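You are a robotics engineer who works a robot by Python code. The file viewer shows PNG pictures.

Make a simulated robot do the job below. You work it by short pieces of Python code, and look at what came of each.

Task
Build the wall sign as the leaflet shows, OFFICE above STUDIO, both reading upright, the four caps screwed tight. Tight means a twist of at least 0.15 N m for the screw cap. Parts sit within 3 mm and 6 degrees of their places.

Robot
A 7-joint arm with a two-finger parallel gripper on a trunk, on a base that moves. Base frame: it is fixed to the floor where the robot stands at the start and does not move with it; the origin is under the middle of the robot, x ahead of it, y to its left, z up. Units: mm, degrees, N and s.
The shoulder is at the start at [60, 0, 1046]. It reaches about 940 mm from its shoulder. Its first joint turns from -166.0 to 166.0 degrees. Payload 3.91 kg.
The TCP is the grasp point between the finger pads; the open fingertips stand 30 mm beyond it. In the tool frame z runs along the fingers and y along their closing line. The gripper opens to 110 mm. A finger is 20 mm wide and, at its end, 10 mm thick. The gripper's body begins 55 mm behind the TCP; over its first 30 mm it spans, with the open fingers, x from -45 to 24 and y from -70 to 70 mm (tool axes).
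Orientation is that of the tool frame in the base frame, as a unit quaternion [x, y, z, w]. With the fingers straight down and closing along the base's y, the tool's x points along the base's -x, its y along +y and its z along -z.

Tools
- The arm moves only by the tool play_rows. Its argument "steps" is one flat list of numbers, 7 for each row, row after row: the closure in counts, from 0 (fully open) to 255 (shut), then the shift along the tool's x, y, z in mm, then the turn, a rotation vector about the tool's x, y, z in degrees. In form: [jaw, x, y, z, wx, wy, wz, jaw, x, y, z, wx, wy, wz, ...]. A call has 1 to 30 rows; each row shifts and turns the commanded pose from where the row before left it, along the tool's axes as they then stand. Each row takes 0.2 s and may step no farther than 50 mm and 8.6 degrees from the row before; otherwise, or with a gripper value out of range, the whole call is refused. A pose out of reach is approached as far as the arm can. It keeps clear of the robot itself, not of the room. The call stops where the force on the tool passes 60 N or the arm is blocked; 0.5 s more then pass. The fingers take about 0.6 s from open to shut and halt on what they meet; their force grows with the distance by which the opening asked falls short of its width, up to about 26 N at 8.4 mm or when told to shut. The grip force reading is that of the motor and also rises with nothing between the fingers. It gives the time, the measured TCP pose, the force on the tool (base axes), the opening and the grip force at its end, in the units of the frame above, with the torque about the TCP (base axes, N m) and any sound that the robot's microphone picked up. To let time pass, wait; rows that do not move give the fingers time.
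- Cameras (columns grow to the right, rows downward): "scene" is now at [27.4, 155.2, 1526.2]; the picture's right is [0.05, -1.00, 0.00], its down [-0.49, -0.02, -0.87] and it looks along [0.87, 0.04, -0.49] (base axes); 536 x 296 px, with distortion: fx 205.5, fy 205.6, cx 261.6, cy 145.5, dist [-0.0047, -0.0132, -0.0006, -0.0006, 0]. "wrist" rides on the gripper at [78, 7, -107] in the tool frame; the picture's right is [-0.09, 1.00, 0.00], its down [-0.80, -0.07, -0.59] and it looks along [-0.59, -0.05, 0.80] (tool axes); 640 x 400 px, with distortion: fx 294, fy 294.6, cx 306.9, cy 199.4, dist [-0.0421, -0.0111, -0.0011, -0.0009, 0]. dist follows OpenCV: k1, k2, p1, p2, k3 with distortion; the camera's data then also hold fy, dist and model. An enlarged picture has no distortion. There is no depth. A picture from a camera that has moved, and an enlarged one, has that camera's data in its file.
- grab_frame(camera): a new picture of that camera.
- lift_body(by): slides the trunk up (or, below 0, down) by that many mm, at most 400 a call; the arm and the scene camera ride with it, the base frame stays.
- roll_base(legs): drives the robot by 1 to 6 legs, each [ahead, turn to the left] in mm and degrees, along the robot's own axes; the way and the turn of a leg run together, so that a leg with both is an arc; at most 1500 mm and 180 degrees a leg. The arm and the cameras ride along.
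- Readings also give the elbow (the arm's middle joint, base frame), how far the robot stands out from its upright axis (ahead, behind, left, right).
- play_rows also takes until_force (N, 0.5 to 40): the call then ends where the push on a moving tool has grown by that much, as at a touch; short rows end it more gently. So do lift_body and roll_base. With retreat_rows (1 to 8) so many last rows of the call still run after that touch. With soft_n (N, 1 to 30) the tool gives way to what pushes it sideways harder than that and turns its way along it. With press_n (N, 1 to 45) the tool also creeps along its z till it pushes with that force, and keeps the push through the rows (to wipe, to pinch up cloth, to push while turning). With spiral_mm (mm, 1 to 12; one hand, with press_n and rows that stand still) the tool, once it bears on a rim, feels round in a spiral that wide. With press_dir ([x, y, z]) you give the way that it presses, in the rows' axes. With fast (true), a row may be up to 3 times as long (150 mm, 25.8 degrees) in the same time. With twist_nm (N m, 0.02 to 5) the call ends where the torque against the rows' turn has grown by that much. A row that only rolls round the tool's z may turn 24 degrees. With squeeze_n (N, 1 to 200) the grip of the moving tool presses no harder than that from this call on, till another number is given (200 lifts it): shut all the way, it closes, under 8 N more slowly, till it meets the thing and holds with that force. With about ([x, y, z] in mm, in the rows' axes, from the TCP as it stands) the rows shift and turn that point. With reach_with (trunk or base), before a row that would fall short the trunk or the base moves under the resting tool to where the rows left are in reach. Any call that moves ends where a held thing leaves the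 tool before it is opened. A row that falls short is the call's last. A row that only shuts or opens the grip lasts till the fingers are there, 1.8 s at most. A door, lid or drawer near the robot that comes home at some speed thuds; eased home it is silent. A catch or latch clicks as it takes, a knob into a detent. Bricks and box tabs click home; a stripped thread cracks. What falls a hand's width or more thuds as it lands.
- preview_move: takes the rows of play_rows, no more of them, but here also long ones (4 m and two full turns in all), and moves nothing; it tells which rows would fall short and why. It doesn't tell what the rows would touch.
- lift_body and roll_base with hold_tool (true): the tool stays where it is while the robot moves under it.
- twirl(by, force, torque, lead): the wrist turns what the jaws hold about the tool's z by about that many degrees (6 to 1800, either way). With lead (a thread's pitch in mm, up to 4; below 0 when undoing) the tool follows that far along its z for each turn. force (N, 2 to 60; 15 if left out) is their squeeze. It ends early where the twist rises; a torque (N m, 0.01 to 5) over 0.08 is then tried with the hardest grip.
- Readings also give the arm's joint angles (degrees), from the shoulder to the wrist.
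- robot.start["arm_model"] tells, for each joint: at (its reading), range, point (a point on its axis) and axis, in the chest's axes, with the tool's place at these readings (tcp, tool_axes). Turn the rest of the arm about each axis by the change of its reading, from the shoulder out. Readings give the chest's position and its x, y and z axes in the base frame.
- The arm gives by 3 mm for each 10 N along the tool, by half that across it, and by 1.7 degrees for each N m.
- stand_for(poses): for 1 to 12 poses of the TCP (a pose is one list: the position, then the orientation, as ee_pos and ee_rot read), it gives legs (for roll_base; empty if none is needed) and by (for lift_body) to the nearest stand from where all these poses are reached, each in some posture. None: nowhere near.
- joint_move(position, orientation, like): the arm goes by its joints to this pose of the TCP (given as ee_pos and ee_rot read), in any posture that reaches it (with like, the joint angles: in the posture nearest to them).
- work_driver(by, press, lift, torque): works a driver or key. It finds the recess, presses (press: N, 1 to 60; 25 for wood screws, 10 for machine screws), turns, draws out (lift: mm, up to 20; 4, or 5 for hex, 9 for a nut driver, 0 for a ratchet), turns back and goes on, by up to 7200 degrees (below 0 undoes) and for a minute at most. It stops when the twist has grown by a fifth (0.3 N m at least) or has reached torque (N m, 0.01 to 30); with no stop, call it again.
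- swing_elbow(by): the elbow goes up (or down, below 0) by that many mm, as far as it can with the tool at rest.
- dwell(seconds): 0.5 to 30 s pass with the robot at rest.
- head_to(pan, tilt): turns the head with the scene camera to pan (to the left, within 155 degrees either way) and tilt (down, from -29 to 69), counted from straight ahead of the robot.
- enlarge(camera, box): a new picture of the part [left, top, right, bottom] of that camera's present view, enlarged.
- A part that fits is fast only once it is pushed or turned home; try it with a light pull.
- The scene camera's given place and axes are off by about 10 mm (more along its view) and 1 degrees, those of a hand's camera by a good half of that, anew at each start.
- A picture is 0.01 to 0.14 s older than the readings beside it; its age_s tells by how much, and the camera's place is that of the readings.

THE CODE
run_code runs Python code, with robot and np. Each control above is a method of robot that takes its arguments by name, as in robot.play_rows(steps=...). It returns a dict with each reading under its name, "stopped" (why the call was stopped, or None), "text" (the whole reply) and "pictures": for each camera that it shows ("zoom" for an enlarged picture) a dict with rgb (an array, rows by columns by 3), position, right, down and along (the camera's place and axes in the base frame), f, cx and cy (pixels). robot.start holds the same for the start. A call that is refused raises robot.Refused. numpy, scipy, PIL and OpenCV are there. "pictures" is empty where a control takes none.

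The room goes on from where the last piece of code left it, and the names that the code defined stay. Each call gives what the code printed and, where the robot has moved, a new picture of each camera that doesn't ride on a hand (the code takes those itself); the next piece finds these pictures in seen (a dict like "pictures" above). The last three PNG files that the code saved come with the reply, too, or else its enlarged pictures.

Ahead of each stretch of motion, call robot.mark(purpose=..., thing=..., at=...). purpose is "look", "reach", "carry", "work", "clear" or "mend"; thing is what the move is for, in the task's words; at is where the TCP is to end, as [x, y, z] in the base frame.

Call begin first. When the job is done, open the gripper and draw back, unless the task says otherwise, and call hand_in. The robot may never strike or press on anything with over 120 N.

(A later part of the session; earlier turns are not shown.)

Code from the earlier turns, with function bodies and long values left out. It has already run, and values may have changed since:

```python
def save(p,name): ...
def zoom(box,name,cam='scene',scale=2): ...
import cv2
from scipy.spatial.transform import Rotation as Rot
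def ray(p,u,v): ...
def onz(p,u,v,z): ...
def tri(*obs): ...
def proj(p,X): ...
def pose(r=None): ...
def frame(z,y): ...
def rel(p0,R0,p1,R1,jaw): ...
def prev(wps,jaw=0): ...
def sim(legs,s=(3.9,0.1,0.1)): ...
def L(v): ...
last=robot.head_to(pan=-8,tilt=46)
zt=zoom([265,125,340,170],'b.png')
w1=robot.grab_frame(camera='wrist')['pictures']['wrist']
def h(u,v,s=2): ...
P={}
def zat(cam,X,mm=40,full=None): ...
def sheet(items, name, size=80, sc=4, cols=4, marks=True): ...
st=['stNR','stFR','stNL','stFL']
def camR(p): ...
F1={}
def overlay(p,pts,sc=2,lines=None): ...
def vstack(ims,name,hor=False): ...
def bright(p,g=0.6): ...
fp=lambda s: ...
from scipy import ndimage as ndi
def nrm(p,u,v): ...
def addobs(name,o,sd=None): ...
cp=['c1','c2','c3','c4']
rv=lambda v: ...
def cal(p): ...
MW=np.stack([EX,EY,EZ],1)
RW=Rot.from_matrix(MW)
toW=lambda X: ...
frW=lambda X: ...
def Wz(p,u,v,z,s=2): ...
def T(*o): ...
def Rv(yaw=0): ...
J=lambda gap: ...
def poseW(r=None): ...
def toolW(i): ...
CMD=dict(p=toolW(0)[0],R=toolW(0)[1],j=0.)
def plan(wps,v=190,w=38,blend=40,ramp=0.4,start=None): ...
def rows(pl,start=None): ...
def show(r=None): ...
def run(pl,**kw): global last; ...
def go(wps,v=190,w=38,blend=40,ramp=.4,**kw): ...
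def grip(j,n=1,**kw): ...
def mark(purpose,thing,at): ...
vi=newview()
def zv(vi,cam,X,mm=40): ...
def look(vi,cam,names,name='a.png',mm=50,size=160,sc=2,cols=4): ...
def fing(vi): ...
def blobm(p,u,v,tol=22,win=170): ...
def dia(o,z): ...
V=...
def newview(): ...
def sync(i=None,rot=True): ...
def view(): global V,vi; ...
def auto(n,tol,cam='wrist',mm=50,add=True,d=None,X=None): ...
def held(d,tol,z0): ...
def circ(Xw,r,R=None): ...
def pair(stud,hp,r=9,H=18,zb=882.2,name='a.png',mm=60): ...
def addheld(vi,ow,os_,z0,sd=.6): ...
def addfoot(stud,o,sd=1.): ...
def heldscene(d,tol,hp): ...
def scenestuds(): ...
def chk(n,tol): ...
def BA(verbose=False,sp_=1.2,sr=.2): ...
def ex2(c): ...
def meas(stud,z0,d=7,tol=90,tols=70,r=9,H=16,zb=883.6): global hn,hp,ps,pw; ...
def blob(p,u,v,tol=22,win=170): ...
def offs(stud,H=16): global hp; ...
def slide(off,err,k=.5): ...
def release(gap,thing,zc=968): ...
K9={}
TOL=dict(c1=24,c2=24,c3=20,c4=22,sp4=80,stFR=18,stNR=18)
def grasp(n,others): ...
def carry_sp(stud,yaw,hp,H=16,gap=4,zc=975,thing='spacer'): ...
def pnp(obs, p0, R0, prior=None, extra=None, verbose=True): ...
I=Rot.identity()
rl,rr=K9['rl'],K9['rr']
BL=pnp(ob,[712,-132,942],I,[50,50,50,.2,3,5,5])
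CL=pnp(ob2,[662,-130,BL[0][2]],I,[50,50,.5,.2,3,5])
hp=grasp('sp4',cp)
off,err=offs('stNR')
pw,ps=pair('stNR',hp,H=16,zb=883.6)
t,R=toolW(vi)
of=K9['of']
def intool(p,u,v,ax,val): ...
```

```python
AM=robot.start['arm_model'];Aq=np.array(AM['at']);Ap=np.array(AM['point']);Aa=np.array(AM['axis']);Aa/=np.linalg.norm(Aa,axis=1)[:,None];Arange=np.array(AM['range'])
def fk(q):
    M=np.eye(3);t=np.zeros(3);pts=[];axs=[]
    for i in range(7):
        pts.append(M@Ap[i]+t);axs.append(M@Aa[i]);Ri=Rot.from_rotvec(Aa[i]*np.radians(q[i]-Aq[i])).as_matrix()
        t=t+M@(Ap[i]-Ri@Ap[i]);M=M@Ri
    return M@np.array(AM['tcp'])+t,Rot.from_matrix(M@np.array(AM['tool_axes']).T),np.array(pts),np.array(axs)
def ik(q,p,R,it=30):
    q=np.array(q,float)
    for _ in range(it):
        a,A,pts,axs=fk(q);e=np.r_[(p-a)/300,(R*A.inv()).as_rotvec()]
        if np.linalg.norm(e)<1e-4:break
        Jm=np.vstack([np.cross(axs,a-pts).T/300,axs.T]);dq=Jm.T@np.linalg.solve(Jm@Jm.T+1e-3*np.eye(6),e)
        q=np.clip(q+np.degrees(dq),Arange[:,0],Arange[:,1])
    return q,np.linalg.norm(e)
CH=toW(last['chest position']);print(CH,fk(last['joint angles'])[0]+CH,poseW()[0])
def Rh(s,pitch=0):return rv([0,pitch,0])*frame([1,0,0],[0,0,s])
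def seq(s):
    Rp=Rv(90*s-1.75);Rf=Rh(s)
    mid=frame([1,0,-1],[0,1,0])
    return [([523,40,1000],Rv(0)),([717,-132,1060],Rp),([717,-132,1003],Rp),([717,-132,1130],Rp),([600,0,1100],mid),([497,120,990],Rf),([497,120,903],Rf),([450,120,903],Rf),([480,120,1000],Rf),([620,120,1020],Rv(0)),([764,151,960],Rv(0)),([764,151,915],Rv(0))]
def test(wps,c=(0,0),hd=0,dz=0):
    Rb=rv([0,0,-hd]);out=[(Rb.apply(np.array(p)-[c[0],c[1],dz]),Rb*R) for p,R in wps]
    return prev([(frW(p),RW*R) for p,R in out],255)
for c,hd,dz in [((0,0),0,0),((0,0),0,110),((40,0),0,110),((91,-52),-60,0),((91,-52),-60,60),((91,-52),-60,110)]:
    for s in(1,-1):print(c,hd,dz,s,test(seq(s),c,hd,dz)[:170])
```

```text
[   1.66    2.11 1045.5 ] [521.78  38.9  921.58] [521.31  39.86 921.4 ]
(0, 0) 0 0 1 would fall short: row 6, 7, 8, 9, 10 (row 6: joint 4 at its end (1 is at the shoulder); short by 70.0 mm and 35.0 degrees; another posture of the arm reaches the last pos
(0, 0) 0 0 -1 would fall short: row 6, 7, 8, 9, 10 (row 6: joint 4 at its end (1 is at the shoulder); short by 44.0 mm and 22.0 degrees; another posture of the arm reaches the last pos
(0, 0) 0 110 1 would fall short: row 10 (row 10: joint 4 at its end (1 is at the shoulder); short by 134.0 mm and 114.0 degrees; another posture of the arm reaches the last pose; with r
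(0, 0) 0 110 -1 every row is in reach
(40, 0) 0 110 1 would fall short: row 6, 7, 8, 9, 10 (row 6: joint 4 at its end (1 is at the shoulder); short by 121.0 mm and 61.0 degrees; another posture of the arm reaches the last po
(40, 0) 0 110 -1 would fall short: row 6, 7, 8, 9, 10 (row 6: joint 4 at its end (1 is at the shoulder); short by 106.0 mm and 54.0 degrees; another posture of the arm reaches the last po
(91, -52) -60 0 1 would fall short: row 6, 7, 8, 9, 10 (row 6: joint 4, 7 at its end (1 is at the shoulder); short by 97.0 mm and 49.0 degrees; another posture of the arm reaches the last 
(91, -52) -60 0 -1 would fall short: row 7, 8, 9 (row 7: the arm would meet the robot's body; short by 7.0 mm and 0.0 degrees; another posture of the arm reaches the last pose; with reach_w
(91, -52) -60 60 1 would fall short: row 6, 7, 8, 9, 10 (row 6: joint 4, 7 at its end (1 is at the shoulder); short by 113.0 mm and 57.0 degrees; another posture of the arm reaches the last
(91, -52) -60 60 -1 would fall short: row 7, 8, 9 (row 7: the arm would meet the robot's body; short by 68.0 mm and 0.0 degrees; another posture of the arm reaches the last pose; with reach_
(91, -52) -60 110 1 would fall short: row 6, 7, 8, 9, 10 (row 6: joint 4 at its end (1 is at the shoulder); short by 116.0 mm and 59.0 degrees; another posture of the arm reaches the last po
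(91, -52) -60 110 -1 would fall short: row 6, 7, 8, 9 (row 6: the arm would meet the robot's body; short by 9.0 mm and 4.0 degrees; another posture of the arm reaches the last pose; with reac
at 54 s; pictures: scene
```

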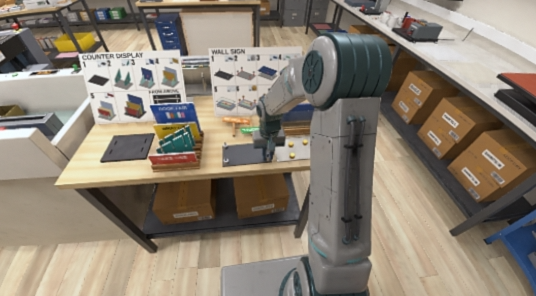

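```python
CMD['p']=CMD['p']+[.2,.4,.3]
p=release(30,'spacer',1031)
last=robot.lift_body(by=112);CMD['p']=CMD['p']+[0,0,112];show()
Rp=Rv(-91.75);tg=np.array([716.8,-131.8,1000.5])
mark('reach','blue holder plate',tg)
go([([640,-70,1075],Rv(-62)),(tg+[0,0,70],Rp,J(26)),(tg+[0,0,42],)],blend=30,ramp=.6,w=41)
view()
def box(c,R,sx,sy,sz,x0=None):
    x=[-sx/2,sx/2] if x0 is None else [x0,x0+sx]
    L=[[[a,y*sy/2,z*sz/2] for y,z in((1,1),(-1,1),(-1,-1),(1,-1),(1,1))] for a in x]
    out=[]
    for l in L:
        l=np.array(l);out.append(frW(c+R.apply(np.concatenate([np.linspace(l[i],l[i+1],12) for i in range(4)]))))
    return out
overlay(bright(cal(V['wrist']),.8),[],2,box(*BL,6.5,190,110,0)+box(*CL,3,190,110,0)).save('a.png')
```

```text
t 54.1 pos [521.2   39.79 921.2 ] err [-0.04 -0.2   0.84] [ 0.    0.   -0.05] F [ 0.86 -0.28 -0.5 ] T [-0.03  0.01  0.03] gap 30.9 grip 0.0 stop None
    ['mean force: [0.24, -0.1, 0.33]', "joints allow a turn about the tool's z of: [220.0, -230.0]"]
t 56.0 pos [ 521.69   40.7  1031.8 ] err [ 0.45  0.72 -0.56] [ 0.07 -0.09 -0.05] F [-0.06 -0.8   0.8 ] T [-0.03 -0.03  0.02] gap 30.9 grip 0.1 stop None
t 59.4 pos [ 716.91 -132.52 1043.5 ] err [ 0.11 -0.72  1.  ] [ 0.21 -0.14 -0.15] F [ 1.04  0.09 -0.5 ] T [-0.   -0.01  0.01] gap 25.3 grip 0.2 stop None
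    ["joints allow a turn about the tool's z of: [110.0, -270.0]"]
view 17 tool [ 716.91 -132.54 1042.9 ] err [ 0.11 -0.74  0.4 ] [ 0.23 -0.14 -0.15] scene [ 789.1  547.8 1608.4] q [ 7.5 54.5 -9.3 58.5  8.5 67.4 75.9]
at 59 s; pictures: scene, a.png
```

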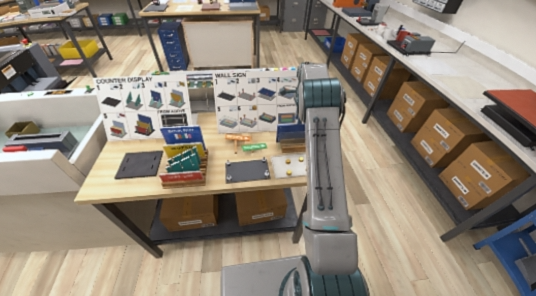

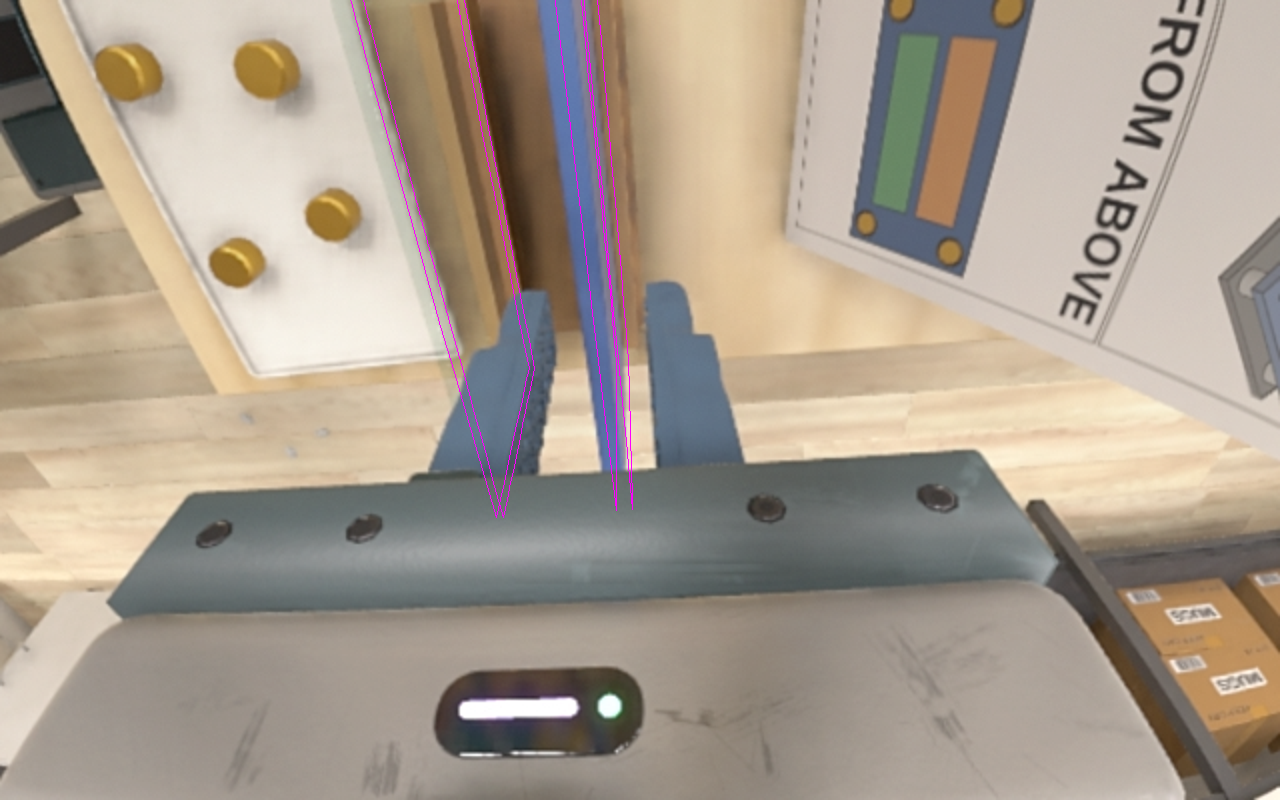

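```python
print([auto(m,TOL[m],mm=70) is not None for m in cp]);scenestuds();print([auto(m,22,'scene') is not None for m in cp]);BA();t,R=toolW(vi);print(t-CMD['p'],(R*CMD['R'].inv()).as_rotvec(degrees=True))
K17={}
K17['w']=zv(vi,'wrist',frW([700,-120,993]),130)
K17['rl']=zv(vi,'scene',frW([690,-40,945]),100);K17['of']=zv(vi,'scene',frW([735,110,890]),60);K17['sg']=zv(vi,'scene',frW([562,120,900]),130)
overlay(bright(cal(K17['w']),.8),[],2,box(*BL,6.5,190,110,0)[:1]).save('a.png')
vstack([overlay(bright(cal(K17['rl']),.8),[],2,box(*BL,6.5,190,110,0)[:1]+box(*CL,3,190,110,0)[:1]),overlay(K17['of'],[])],'b.png')
overlay(cal(K17['sg']),[P[n] for n in st]).save('c.png')
```

```text
[False, False, True, True]
[True, False, False, True]
chi2 104.5 339 wrist [-1.23  4.23 -5.27  0.38 -0.09 -0.47] scene [-0.59 -0.92 -4.07 -0.08  0.47 -0.66] [-0.3   0.26  0.05 -0.02]
[-0.3  -0.46 -0.19] [ 0.27 -0.18 -0.01]
at 59 s; pictures: a.png, b.png, c.png
```

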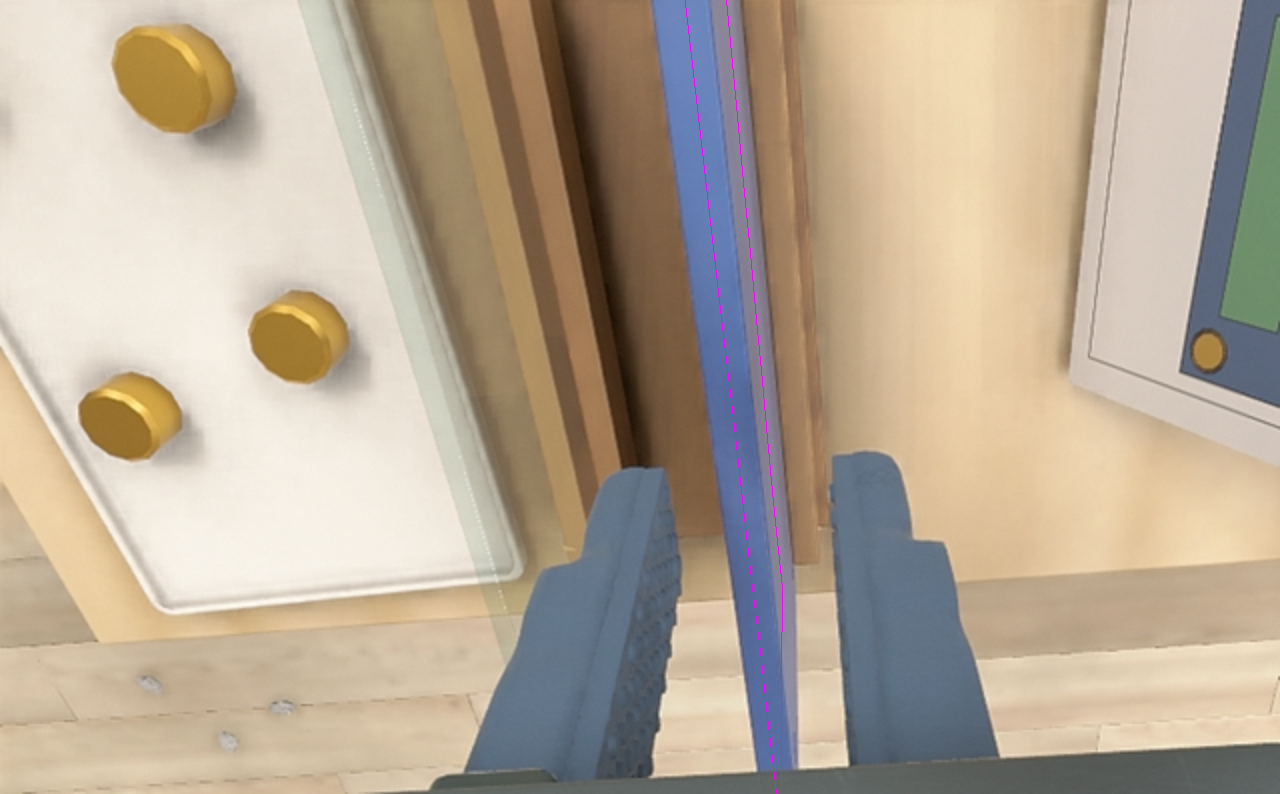

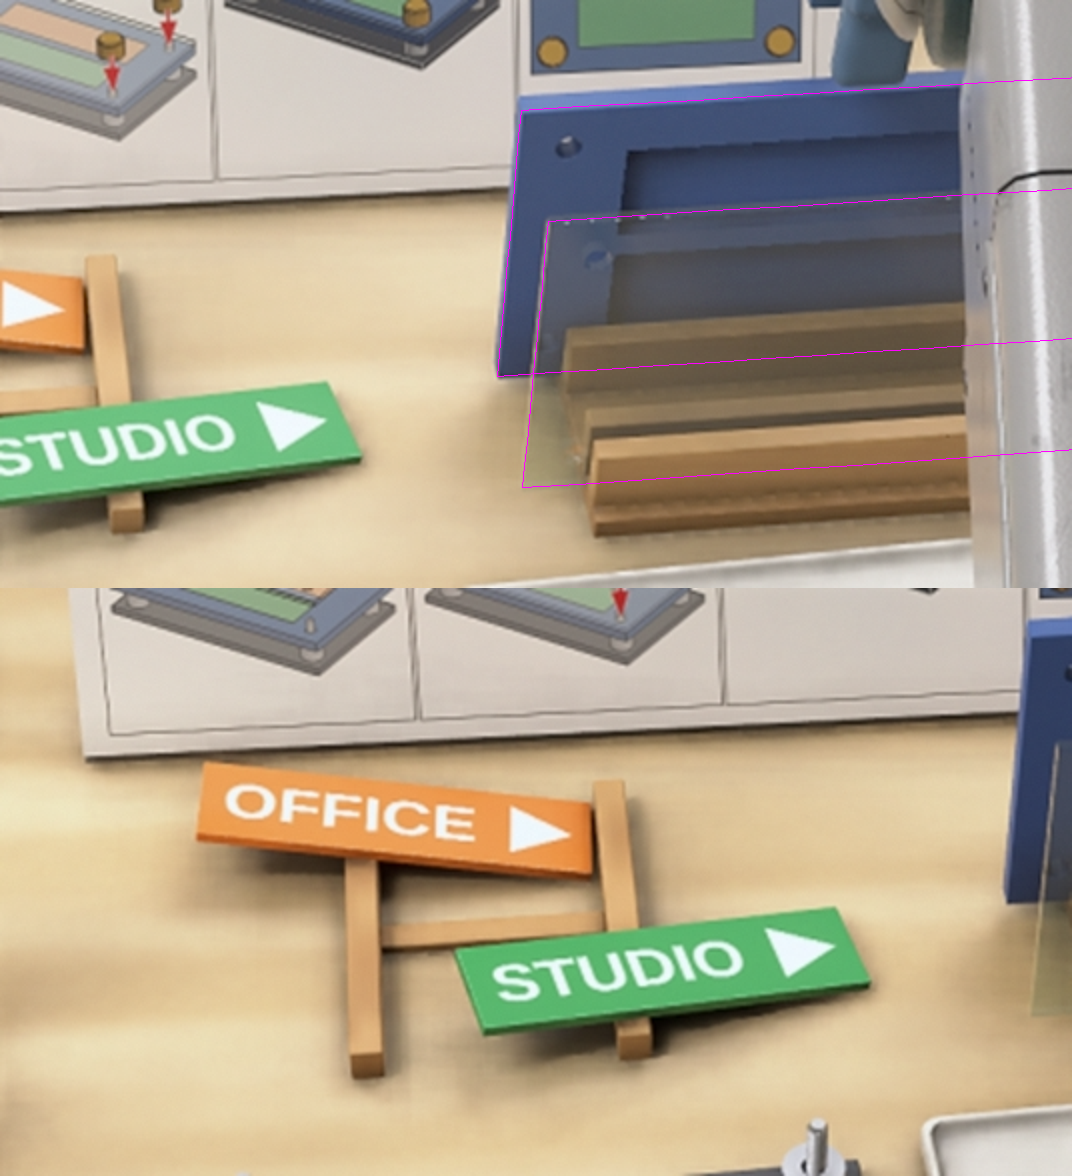

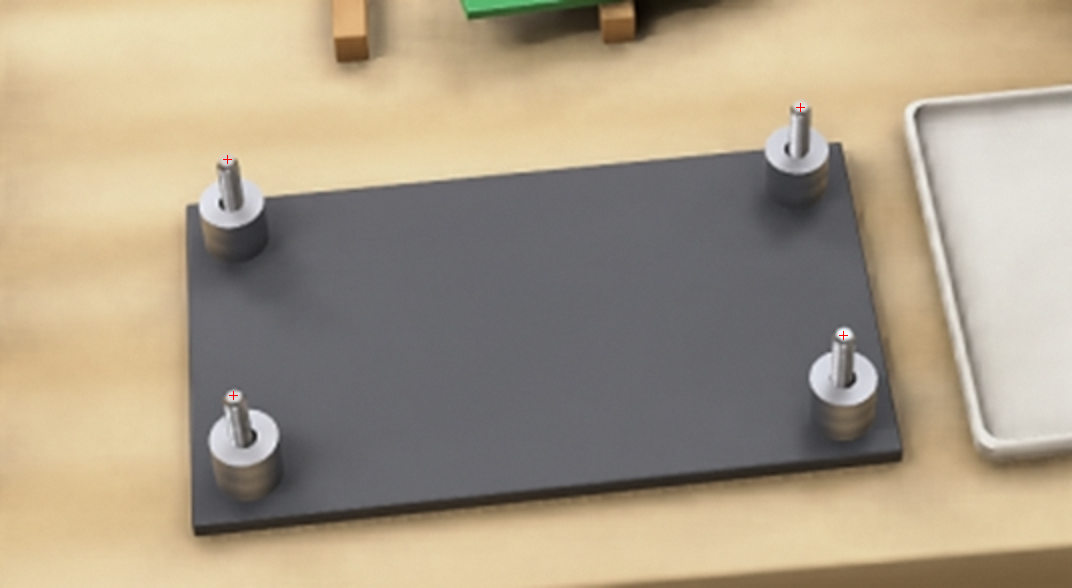

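```python
def linres(lines):
    # lines: (pic,u,v,fn(e)->(A,B),sd)
    rs=[]
    for l in lines:
        c=cal(l[0]);o,d=ray(c,l[1],l[2]);rs.append((toW(o),d@MW,c['f']))
    def f(p,R,e):
        out=[]
        for l,(o,d,ff) in zip(lines,rs):
            A,B=l[3](e) if callable(l[3]) else l[3];n=np.cross(p+R.apply(A)-o,p+R.apply(B)-o);out.append(n@d/np.linalg.norm(n)*ff/(l[4] if len(l)>4 else .6))
        return out
    return f
# e: thickness-7, half length-95, half height-55
C=lambda a,b,c:(lambda e:[a*(7+e[0]),b*(95+e[1]),c*(55+e[2])])
E=lambda a,c:(lambda e:(C(a,1,c)(e),C(a,-1,c)(e)))
r17=K17['rl'];w17=K17['w']
ob=[(rl,*h(457,134),[0,80,40]),(rl,*h(1037,104),[0,-80,40]),(rl,*h(432,362),[0,80,-40],1),(rl,*h(979,333),[0,-80,-40],1),(rl,*h(409,94),C(0,1,1)),(rl,*h(381,409),C(0,1,-1)),(rr,*h(671,677-588),C(0,-1,1)),
 (rl,*h(402,79),C(1,1,1)),(rr,*h(664,662-588),C(1,-1,1)),(r17,*h(568,147),[0,80,40]),(r17,*h(525,112),C(0,1,1)),(r17,*h(499,378),C(0,1,-1))]
ln=[(w17,*h(651,2),E(0,1)),(w17,*h(756,770),E(0,1)),(w17,*h(712,2),E(1,1)),(w17,*h(791,765),E(1,1))]
BL=pnp(ob,[712,-132,942],I,[50,50,50,.2,3,5,3,3,3],linres(ln));eB=pnp.x[6:]
ob2=[(rl,*h(490,244),[0,80,40],1),(rr,*h(662,829-588),[0,-80,40],1),(rl,*h(438,204),C(0,1,1),1),(rl,*h(408,520),C(0,1,-1),1),(F1[1,'scene'],*h(1018,102),C(0,-1,1),1),(F1[1,'scene'],*h(926,417),C(0,-1,-1),1.5),(F1[1,'scene'],*h(885,379),[0,-80,-40],1.5)]
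ln2=[(w17,*h(297,2),E(0,1)),(w17,*h(477,568),E(0,1)),(w17,*h(356,110),E(1,1),1),(w17,*h(474,505),E(1,1),1)]
CL=pnp(ob2,[662,-130,BL[0][2]],I,[50,50,1,.2,3,5,10,3,3],linres(ln2));eC=pnp.x[6:]
```

```text
pnp [ 709.16 -130.18  941.92] [-0.03  0.43 -1.52  0.77 -0.68 -0.97] sd [0.34 0.13 0.27 0.08 0.32 0.08 0.2  0.14 0.28] res [ 0.7  0.9  0.6  0.3  0.9  2.4 -0.1  0.9  0.  -0.  -0.1 -1.3  0.6  0.2  1.8 -1.6 -1.1 -1.  -0.6 -0.  -2.3  0.9 -0.4 -0.4 -0.1  0.  -0.  -0.2  0.1 -0.3  0.3
 -0.2 -0.3  1.  -0.1 -1.1  0.2]
pnp [ 661.57 -129.    941.95] [ 0.05  0.75 -1.21 -3.71 -0.04 -1.11] sd [0.52 0.27 0.41 0.12 0.53 0.15 0.32 0.3  0.5 ] res [ 0.6  0.4  0.4 -0.1  0.2  0.  -0.7  0.1 -0.5 -0.4 -0.  -0.7 -0.   0.6 -0.   0.   0.   0.3  0.2 -0.2 -0.4 -0.  -0.4  0.5 -0.5 -0.3  0.4]
at 59 s; pictures: none, as the robot has not moved
```

```python
CMD['p']=CMD['p']+[-.2,-.3,-.1];CMD['R']=rv([.2,-.15,0])*CMD['R']
Rp=Rv(-91.5);tg=np.array([713.4,-130.2,1003])
mark('reach','blue holder plate',tg)
go([(tg+[0,0,24],Rp),(tg,)],v=70,blend=10)
view();print([auto(m,TOL[m],mm=70) is not None for m in cp]);BA();t,R=toolW(vi);print(t-CMD['p'],(R*CMD['R'].inv()).as_rotvec(degrees=True))
overlay(bright(cal(V['wrist']),.8),[],2,box(*BL,8,189,108.5,0)).save('a.png')
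```

```text
t 60.7 pos [ 713.42 -128.64 1003.6 ] err [0.02 1.56 0.6 ] [-0.37 -0.19 -0.4 ] F [-0.24 -0.16 -0.4 ] T [-0.02 -0.02  0.  ] gap 25.3 grip 0.1 stop None
    ["joints allow a turn about the tool's z of: [110.0, -280.0]"]
view 18 tool [ 713.18 -129.33 1003.51] err [-0.22  0.87  0.51] [-0.28 -0.18 -0.36] scene [ 789.2  547.4 1608.4] q [ 6.9 56.3 -9.4 61.6  8.5 62.4 76. ]
[True, False, True, True]
chi2 113.4 351 wrist [-1.17  4.26 -5.4   0.39 -0.1  -0.46] scene [-0.62 -0.87 -4.1  -0.08  0.48 -0.65] [-0.3   0.28  0.1  -0.02]
[0.64 1.64 0.53] [-0.19 -0.26 -0.31]
at 61 s; pictures: scene, a.png
```

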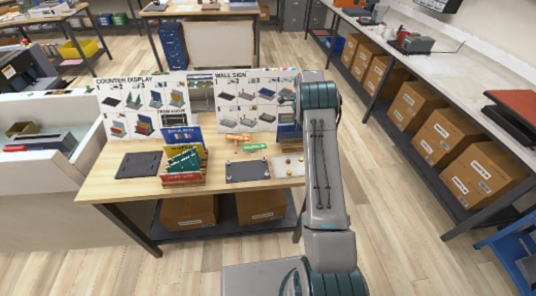

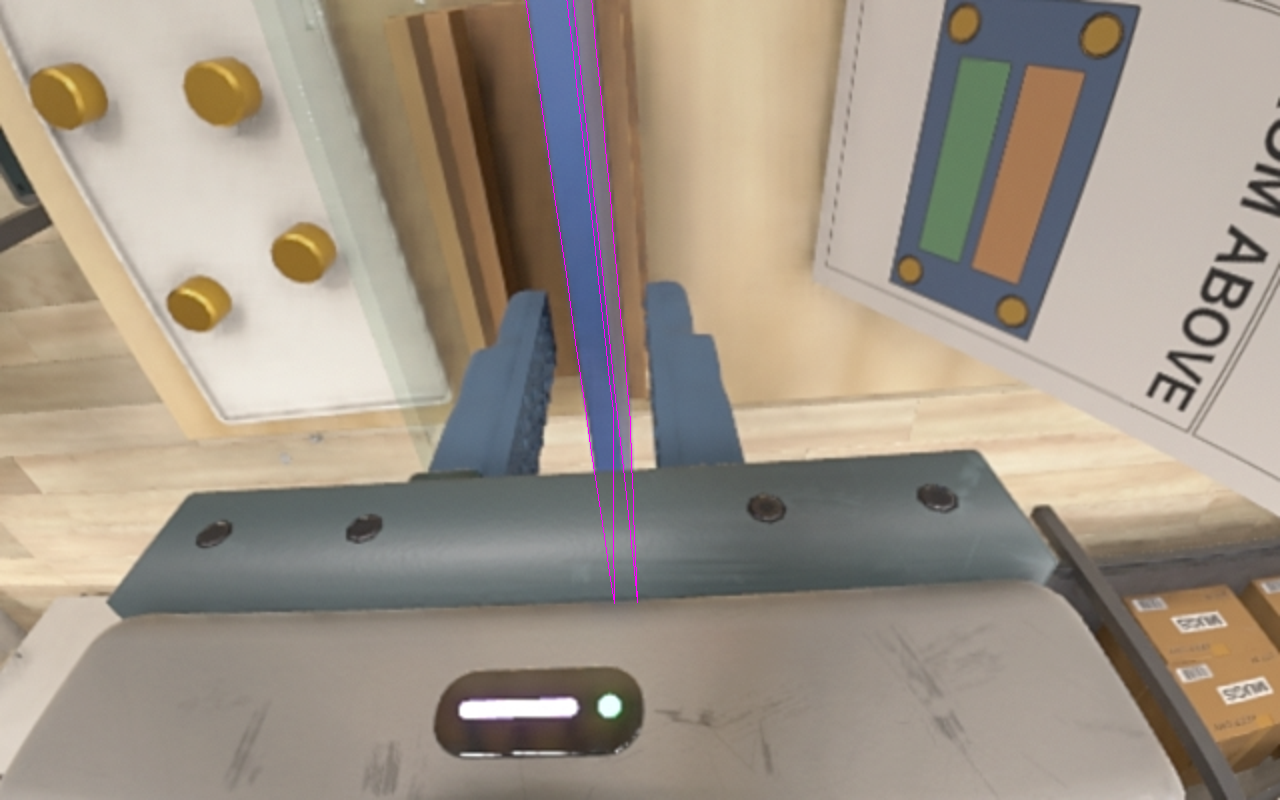

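```python
grip(255);view();print([auto(m,TOL[m],mm=70) is not None for m in cp]);BA();t,R=toolW(vi);print(t-CMD['p'])
cB=BL[0]+BL[1].apply([4,0,0]);hB=R.inv().apply(cB-t);print('centre in tool',hB,(R.inv()*BL[1]*Rv(-90)).as_rotvec(degrees=True))
def Rt(tilt,yaw):return rv([0,-tilt,0])*Rv(yaw)
print((Rt(90,90).inv()*Rh(-1)).magnitude())
SC=np.mean([toW(P[n]) for n in st],0);print(SC)
Rf=Rh(-1);tf=SC+[0,0,4+14]-Rf.apply(hB)
p=CMD['p']
wps=[(p+[0,0,60],),(p+[0,0,135],Rt(0,-80)),([640,-50,1135],Rt(25,5)),([540,85,1050],Rt(65,72)),(tf+[0,0,40],Rf),(tf,)]
pl=plan(wps,v=170,w=41,blend=40,ramp=.6);print(len(pl))
cor=np.array([[x,0,z] for x in(-95,95) for z in(7,116)])
q=np.array(last['joint angles']);CH=toW(last['chest position'])
for a,A,j in pl:
    c=a+A.apply(cor);q,e=ik(q,a-CH,A);print(a.round(),c.min(0).round(),c.max(0).round(),q.round(),round(e,3),(fk(q)[2][3]+CH).round())
print(robot.preview_move(steps=rows(pl[1::2]+pl[-1:]))['text'])
```

```text
t 61.3 pos [ 713.4  -128.74 1003.8 ] err [0.   1.46 0.8 ] [-0.37 -0.19 -0.4 ] F [-0.37  1.2   0.2 ] T [-0.   -0.05  0.01] gap 7.7 grip 26.1 stop None
    ['mean force: [-0.07, 0.15, 0.07]', "joints allow a turn about the tool's z of: [110.0, -280.0]"]
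view 19 tool [ 713.15 -129.38 1003.66] err [-0.25  0.82  0.66] [-0.28 -0.2  -0.36] scene [ 789.2  547.5 1608.4] q [ 6.9 56.3 -9.4 61.6  8.5 62.4 75.9]
[True, False, True, True]
chi2 119.3 363 wrist [-1.12  4.27 -5.47  0.4  -0.1  -0.45] scene [-0.65 -0.81 -4.14 -0.07  0.49 -0.63] [-0.3   0.3   0.12 -0.02]
[0.31 1.43 0.55]
centre in tool [-1.32 -0.8  61.66] [ 0.7   0.17 -0.29]
3.3306690738754696e-16
[562.62 119.9  918.21]
32
[ 713. -130. 1009.] [ 711. -225.  893.] [ 716.  -35. 1002.] [ 7. 56. -9. 61.  9. 63. 76.] 0.0 [ 395.  -45. 1337.]
[ 713. -130. 1026.] [ 711. -225.  910.] [ 716.  -35. 1019.] [ 7. 55. -9. 60.  8. 65. 76.] 0.0 [ 391.  -44. 1344.]
[ 713. -130. 1054.] [ 711. -225.  938.] [ 716.  -35. 1047.] [ 7. 53. -9. 59.  8. 68. 76.] 0.0 [ 386.  -44. 1354.]
[ 713. -130. 1088.] [ 710. -225.  972.] [ 717.  -35. 1081.] [ 7. 52. -9. 57.  7. 72. 73.] 0.0 [ 379.  -45. 1364.]
[ 711. -127. 1121.] [ 698. -221. 1005.] [ 724.  -33. 1114.] [ 8. 50. -8. 55.  6. 76. 68.] 0.0 [ 372.  -45. 1375.]
[ 704. -120. 1132.] [ 679. -214. 1013.] [ 732.  -29. 1127.] [ 7. 46. -7. 59.  4. 73. 61.] 0.0 [ 360.  -40. 1392.]
[ 700. -115. 1135.] [ 663. -207. 1013.] [ 744.  -28. 1134.] [ 7. 44. -6. 64.  2. 69. 55.] 0.0 [ 349.  -36. 1406.]
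[ 694. -109. 1136.] [ 646. -198. 1011.] [ 755.  -29. 1140.] [ 6. 41. -5. 69.  1. 64. 49.] 0.0 [ 337.  -32. 1420.]
[ 688. -102. 1137.] [ 630. -185. 1008.] [ 763.  -30. 1144.] [ 6. 38. -3. 73. -1. 60. 43.] 0.0 [ 324.  -30. 1433.]
[ 681.  -95. 1137.] [ 615. -169. 1005.] [ 770.  -31. 1148.] [ 7. 36. -2. 78. -3. 55. 37.] 0.0 [ 311.  -28. 1445.]
[ 674.  -88. 1136.] [ 601. -151. 1001.] [ 776.  -34. 1152.] [ 7. 33. -0. 83. -4. 50. 30.] 0.0 [ 299.  -28. 1455.]
[ 668.  -80. 1136.] [ 589. -132.  998.] [ 780.  -38. 1156.] [ 8. 31.  2. 87. -5. 46. 24.] 0.0 [ 287.  -29. 1464.]
[ 661.  -73. 1136.] [ 578. -111.  995.] [ 782.  -42. 1159.] [ 9. 29.  4. 91. -6. 41. 17.] 0.0 [ 276.  -31. 1472.]
[ 654.  -65. 1135.] [570. -89. 992.] [ 782.  -48. 1162.] [11. 27.  7. 95. -6. 37. 10.] 0.0 [ 265.  -34. 1479.]
[ 648.  -58. 1133.] [563. -66. 989.] [ 780.  -53. 1164.] [13. 26. 10. 98. -7. 33.  3.] 0.0 [ 256.  -38. 1484.]
[ 642.  -51. 1131.] [559. -58. 986.] [ 776.  -43. 1164.] [ 16.  25.  13. 101.  -6.  30.  -5.] 0.0 [ 248.  -43. 1488.]
[ 630.  -36. 1125.] [552. -60. 979.] [ 768.  -17. 1163.] [ 12.  22.  11. 107. -12.  22.  -5.] 0.0 [ 236.  -30. 1496.]
[ 619.  -22. 1117.] [546. -60. 973.] [ 759.    8. 1158.] [  5.  20.   5. 113. -20.  15.  -1.] 0.0 [ 227.  -10. 1501.]
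[ 609.   -7. 1108.] [542. -59. 968.] [ 749.   33. 1151.] [ -9.  19.  -9. 119. -31.   6.   7.] 0.0 [ 221.   21. 1504.]
[ 598.    7. 1099.] [539. -57. 964.] [ 738.   58. 1143.] [-33.  22. -34. 124. -38.  -4.  13.] 0.0 [ 216.   77. 1499.]
[ 587.   21. 1090.] [537. -52. 963.] [ 725.   82. 1133.] [-51.  28. -53. 128. -34. -15.   9.] 0.0 [ 211.  138. 1481.]
[ 577.   36. 1081.] [536. -46. 963.] [ 712.  105. 1122.] [-60.  35. -61. 132. -28. -24.   4.] 0.0 [ 206.  187. 1458.]
[ 566.   50. 1072.] [535. -37. 965.] [ 697.  127. 1109.] [-66.  42. -66. 136. -22. -33.  -1.] 0.0 [ 201.  230. 1430.]
[ 555.   64. 1063.] [535. -26. 968.] [ 682.  148. 1095.] [-70.  49. -68. 139. -17. -41.  -6.] 0.0 [ 195.  267. 1398.]
[ 545.   77. 1052.] [535. -14. 970.] [ 666.  165. 1078.] [-73.  56. -68. 142. -12. -50. -10.] 0.0 [ 191.  298. 1361.]
[ 535.   89. 1037.] [531.  -4. 972.] [ 653.  180. 1058.] [-76.  64. -67. 144.  -2. -56. -13.] 0.0 [ 180.  332. 1309.]
[ 524.   99. 1019.] [525.   4. 973.] [ 642.  192. 1034.] [-80.  74. -63. 145.  12. -60. -14.] 0.0 [ 161.  360. 1245.]
[514. 108. 999.] [518.  11. 974.] [ 631.  202. 1008.] [-84.  84. -59. 144.  26. -61. -17.] 0.0 [ 136.  376. 1179.]
[506. 114. 982.] [513.  19. 978.] [623. 209. 983.] [-87.  92. -55. 141.  40. -61. -20.] 0.0 [ 110.  379. 1120.]
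[501. 119. 958.] [508.  24. 958.] [617. 214. 958.] [-89.  96. -51. 139.  46. -60. -22.] 0.0 [  99.  376. 1094.]
[501. 119. 941.] [508.  24. 941.] [617. 214. 941.] [-89.  98. -50. 137.  49. -60. -23.] 0.0 [  98.  374. 1081.]
[501. 119. 935.] [508.  24. 935.] [617. 214. 935.] [-89.  99. -49. 136.  50. -60. -23.] 0.0 [  98.  373. 1077.]
every row is in reach
at 61 s; pictures: scene, 328_zoom.png, 329_zoom.png, 330_zoom.png
```

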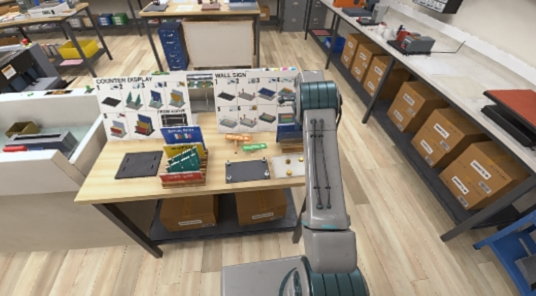

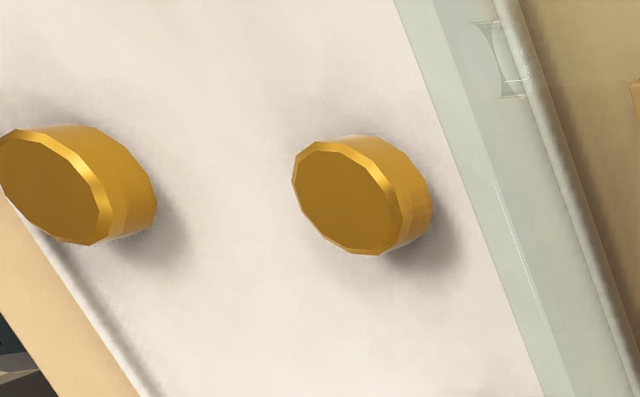

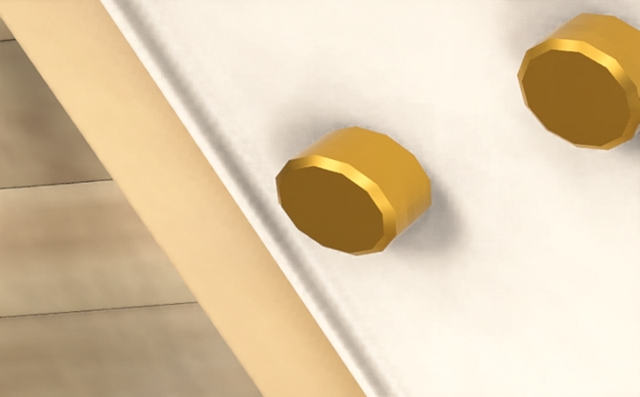

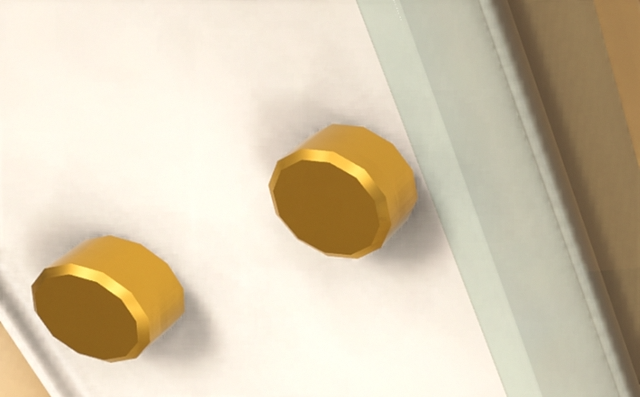

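```python
wps=[(p+[0,0,60],),(p+[0,0,160],Rt(0,-78)),([645,-40,1165],Rt(25,5)),([565,95,1045],Rt(65,72)),(tf+[0,0,30],Rf),(tf,)]
pl=plan(wps,v=190,w=42,blend=40,ramp=.6);print(len(pl))
grid=np.array([[x,0,z] for x in np.linspace(-95,95,39) for z in np.linspace(7,116,23)])
def clr(pl,boxes,pts=grid):
    out=[]
    for lo,hi in boxes:
        out.append(min(np.linalg.norm(np.maximum(0,np.maximum(np.array(lo)-(a+A.apply(pts)),(a+A.apply(pts))-hi)),axis=1).min() for a,A,j in pl))
    return np.array(out)
BX=[([658,-225,880],[668,-33,997]),([510,290,880],[700,470,1070]),([800,-200,880],[900,250,1200]),([505,-215,880],[620,215,918])]
print(clr(pl,BX));R_=np.array(rows(pl)).reshape(-1,7);print(np.linalg.norm(R_[:,1:4],axis=1).max(),np.linalg.norm(R_[:,4:],axis=1).max())
print(robot.preview_move(steps=rows(pl[-30:]))['text'])
```

```text
31
[11.47 76.42 13.7  17.42]
37.98227318115528 8.396084245292592
every row is in reach
at 61 s; pictures: scene
```

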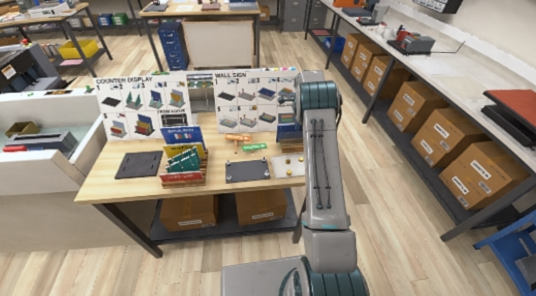

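```python
mark('carry','blue holder plate',tf-[0,0,32])
go([(p+[0,0,135],)],v=150,ramp=.6)
view();print([auto(m,TOL[m],mm=70) is not None for m in cp]);scenestuds();BA();t,R=toolW(vi);print(t-CMD['p'])
K20=zv(vi,'scene',frW(t+R.apply(hB+[50,0,0])),100);K20w=zv(vi,'wrist',frW(t+R.apply([20,0,20])),130)
PL=(t+R.apply(hB),R*Rv(-90).inv())
overlay(bright(cal(K20),.8),[],2,box(*PL,8,189,108.5)[:1]).save('a.png');overlay(bright(cal(K20w),.8),[],2,box(*PL,8,189,108.5)).save('b.png')
p=CMD['p']
wps=[(p+[-3,10,32],Rt(0,-72)),([650,-15,1170],Rt(25,5)),([570,105,1055],Rt(65,72)),(tf+[0,0,30],Rf),(tf,)]
pl=plan(wps,v=170,w=41,blend=40,ramp=.6);print(len(pl),clr(pl,BX),robot.preview_move(steps=rows(pl))['text'])
```

```text
t 63.2 pos [ 712.34 -129.95 1141.2 ] err [-1.06  0.25  3.2 ] [-0.37 -0.19 -0.4 ] F [-0.76  0.26 -1.1 ] T [-0.01  0.01 -0.01] gap 7.6 grip 25.7 stop None
    ["joints allow a turn about the tool's z of: [110.0, -270.0]"]
view 20 tool [ 712.17 -130.39 1140.31] err [-1.23 -0.19  2.31] [-0.31 -0.17 -0.37] scene [ 789.2  547.4 1608.3] q [  6.9  49.5 -10.5  52.1   7.8  78.7  76.7]
[False, True, True, True]
chi2 132.6 379 wrist [-1.2   4.25 -5.48  0.42 -0.1  -0.44] scene [-0.95 -0.98 -4.28 -0.08  0.51 -0.63] [-0.3   0.31  0.06 -0.02]
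[-0.95  0.62  1.08]
30 [20.04 76.42 10.13 17.42] every row is in reach
at 63 s; pictures: scene, a.png, b.png
```

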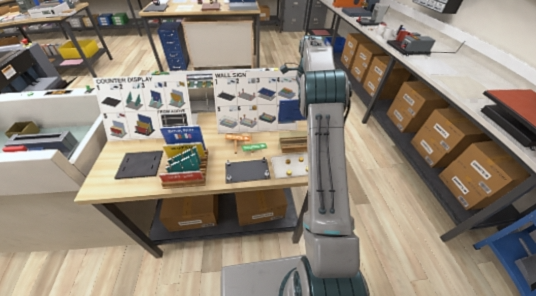

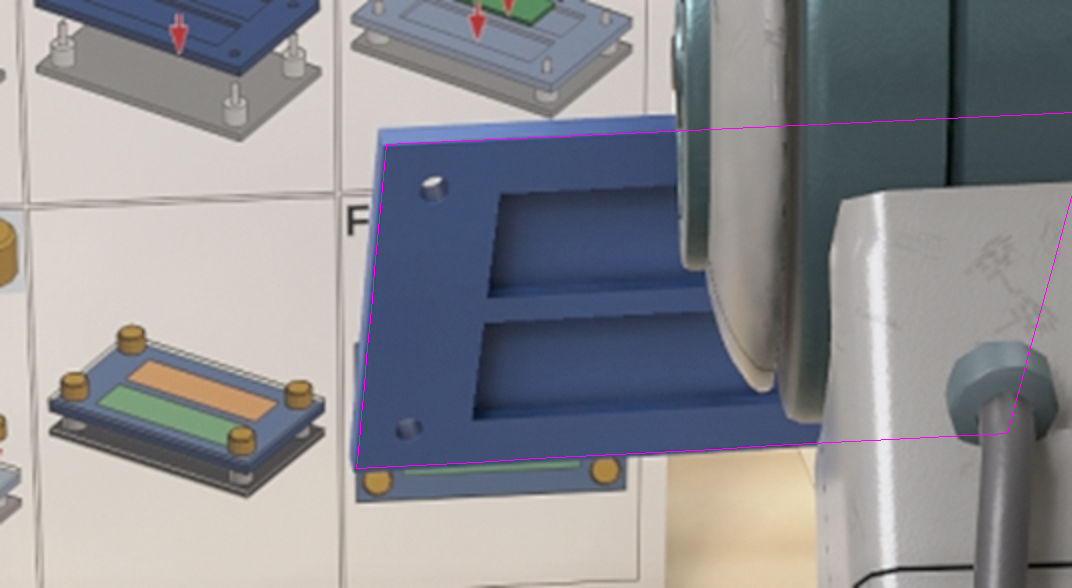

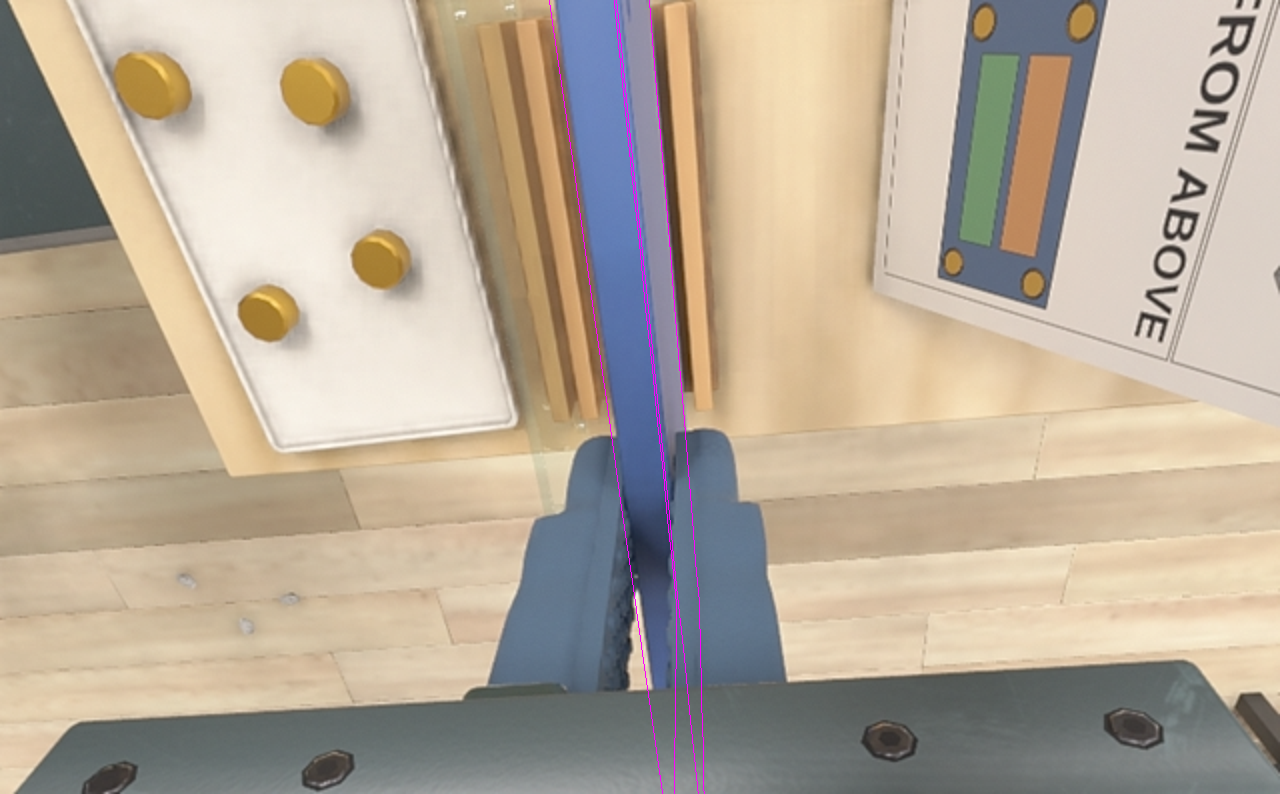

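```python
run(pl)
view();print(toW(last['elbow']),toW(last['chest position']));t,R=toolW(vi)
PL=(t+R.apply(hB),R*Rv(-90).inv())
overlay(bright(cal(V['wrist']),.8),[P[n] for n in st],2,box(*PL,8,189,108.5)).save('a.png')
ks=zv(vi,'scene',frW([562,120,925]),130);overlay(bright(cal(ks),.8),[],2,box(*PL,8,189,108.5)[:1]).save('b.png')
```

```text
t 70.4 pos [503.67 118.14 936.6 ] err [ 2.71 -0.44  1.18] [-0.17 -0.06 -0.13] F [ 0.21 -0.45 -2.3 ] T [-0.03  0.06  0.02] gap 7.7 grip 25.7 stop None
    ["joints allow a turn about the tool's z of: [260.0, -20.0]"]
view 21 tool [503.94 118.06 936.02] err [ 2.99 -0.52  0.61] [-0.17 -0.11 -0.1 ] scene [ 789.5  547.5 1609.6] q [-85.7  95.9 -47.6 136.   49.8 -62.8 -26.4]
[ 119.44  375.41 1093.2 ] [   2.21    2.81 1158.2 ]
at 70 s; pictures: scene, a.png, b.png
```

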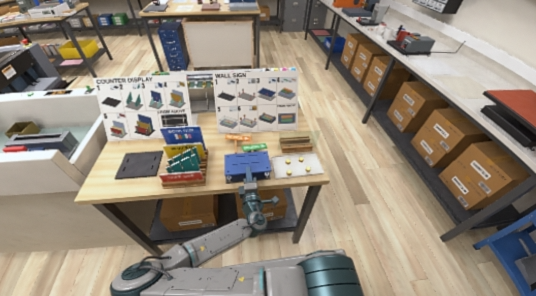

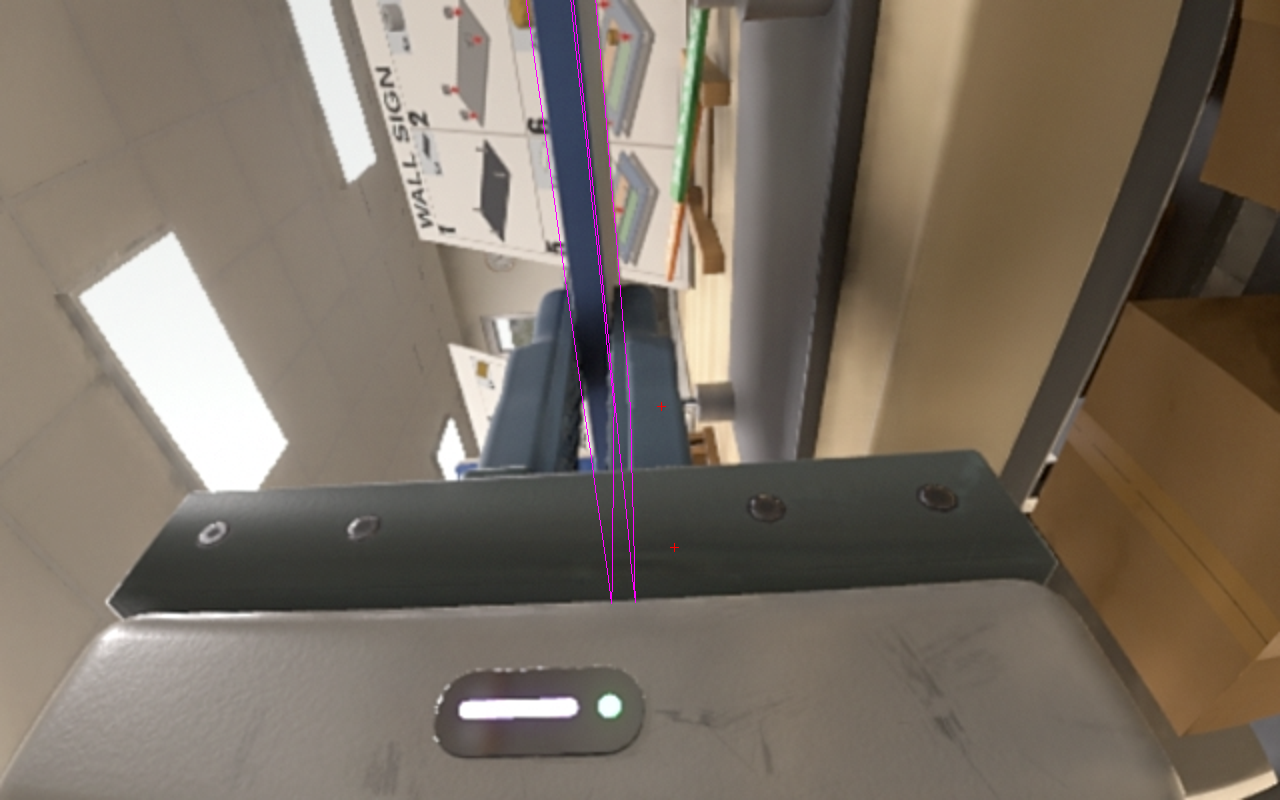

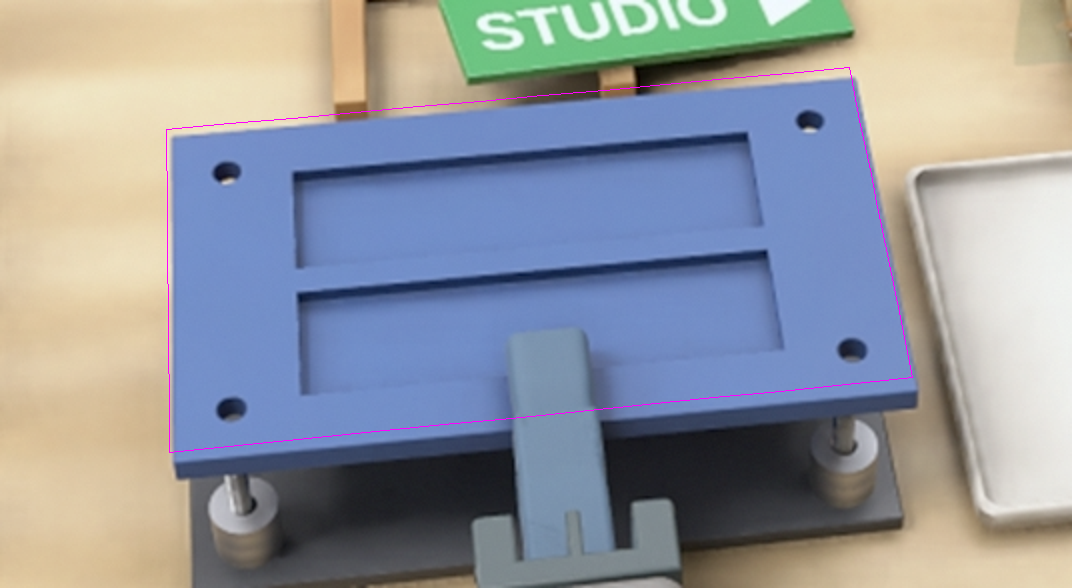

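```python
print([auto(m,22,'scene') is not None for m in cp])
def hole(X,rad=4,thr=14):
    p=zv(vi,'scene',X,30);u,v=proj(cal(p),X)[0];im=ndi.gaussian_filter(p['rgb'].astype(float),(.5,.5,0))
    yy,xx=np.mgrid[:im.shape[0],:im.shape[1]]
    for _ in range(2):
        rr_=np.hypot(xx-u,yy-v);bg=np.median(im[(rr_>12)&(rr_<16)],0);d=np.abs(im-bg).max(2)
        m=ndi.binary_fill_holes(ndi.binary_closing((d>thr*2.5)&(rr_<16),np.ones((3,3))));lab,n=ndi.label(m);m=lab==1+np.argmax(np.bincount(lab.ravel())[1:])
        hull=cv2.convexHull(np.stack([xx[m],yy[m]],1).astype(np.float32));M=cv2.moments(hull);u,v=M['m10']/M['m00'],M['m01']/M['m00']
    return p,u,v
HM={'stNR':[80,-4,-40],'stFR':[80,-4,40],'stNL':[-80,-4,-40],'stFL':[-80,-4,40]}
HO={n:hole(frW(t+R.apply(hB+HM[n])+[-2,-1,0])) for n in st}
sheet([(n,o[0],o[1:]) for n,o in HO.items()],'c.png',40,6)
def seg(a,b):return frW(np.linspace(a,b,12))
def wview():
    global kw1,kw2
    t,R=toolW(vi);b={n:toW(P[n]) for n in P}
    L_=[seg(b['bNR'],b['bNL']),seg(b['bFR'],b['bFL'])]+[circ([b[n][0],b[n][1],z],r) for n in st for z,r in((900.2,9),(884.2,9),(b[n][2],2))]
    kw1=zv(vi,'wrist',frW([602,190,900]),90);kw2=zv(vi,'wrist',frW([530,52,905]),60)
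    overlay(bright(cal(kw1),.7),[],2,L_).save('a.png');overlay(bright(cal(kw2),.7),[],2,L_).save('b.png')
wview()
```

```text
[True, True, True, True]
at 70 s; pictures: c.png, a.png, b.png
```

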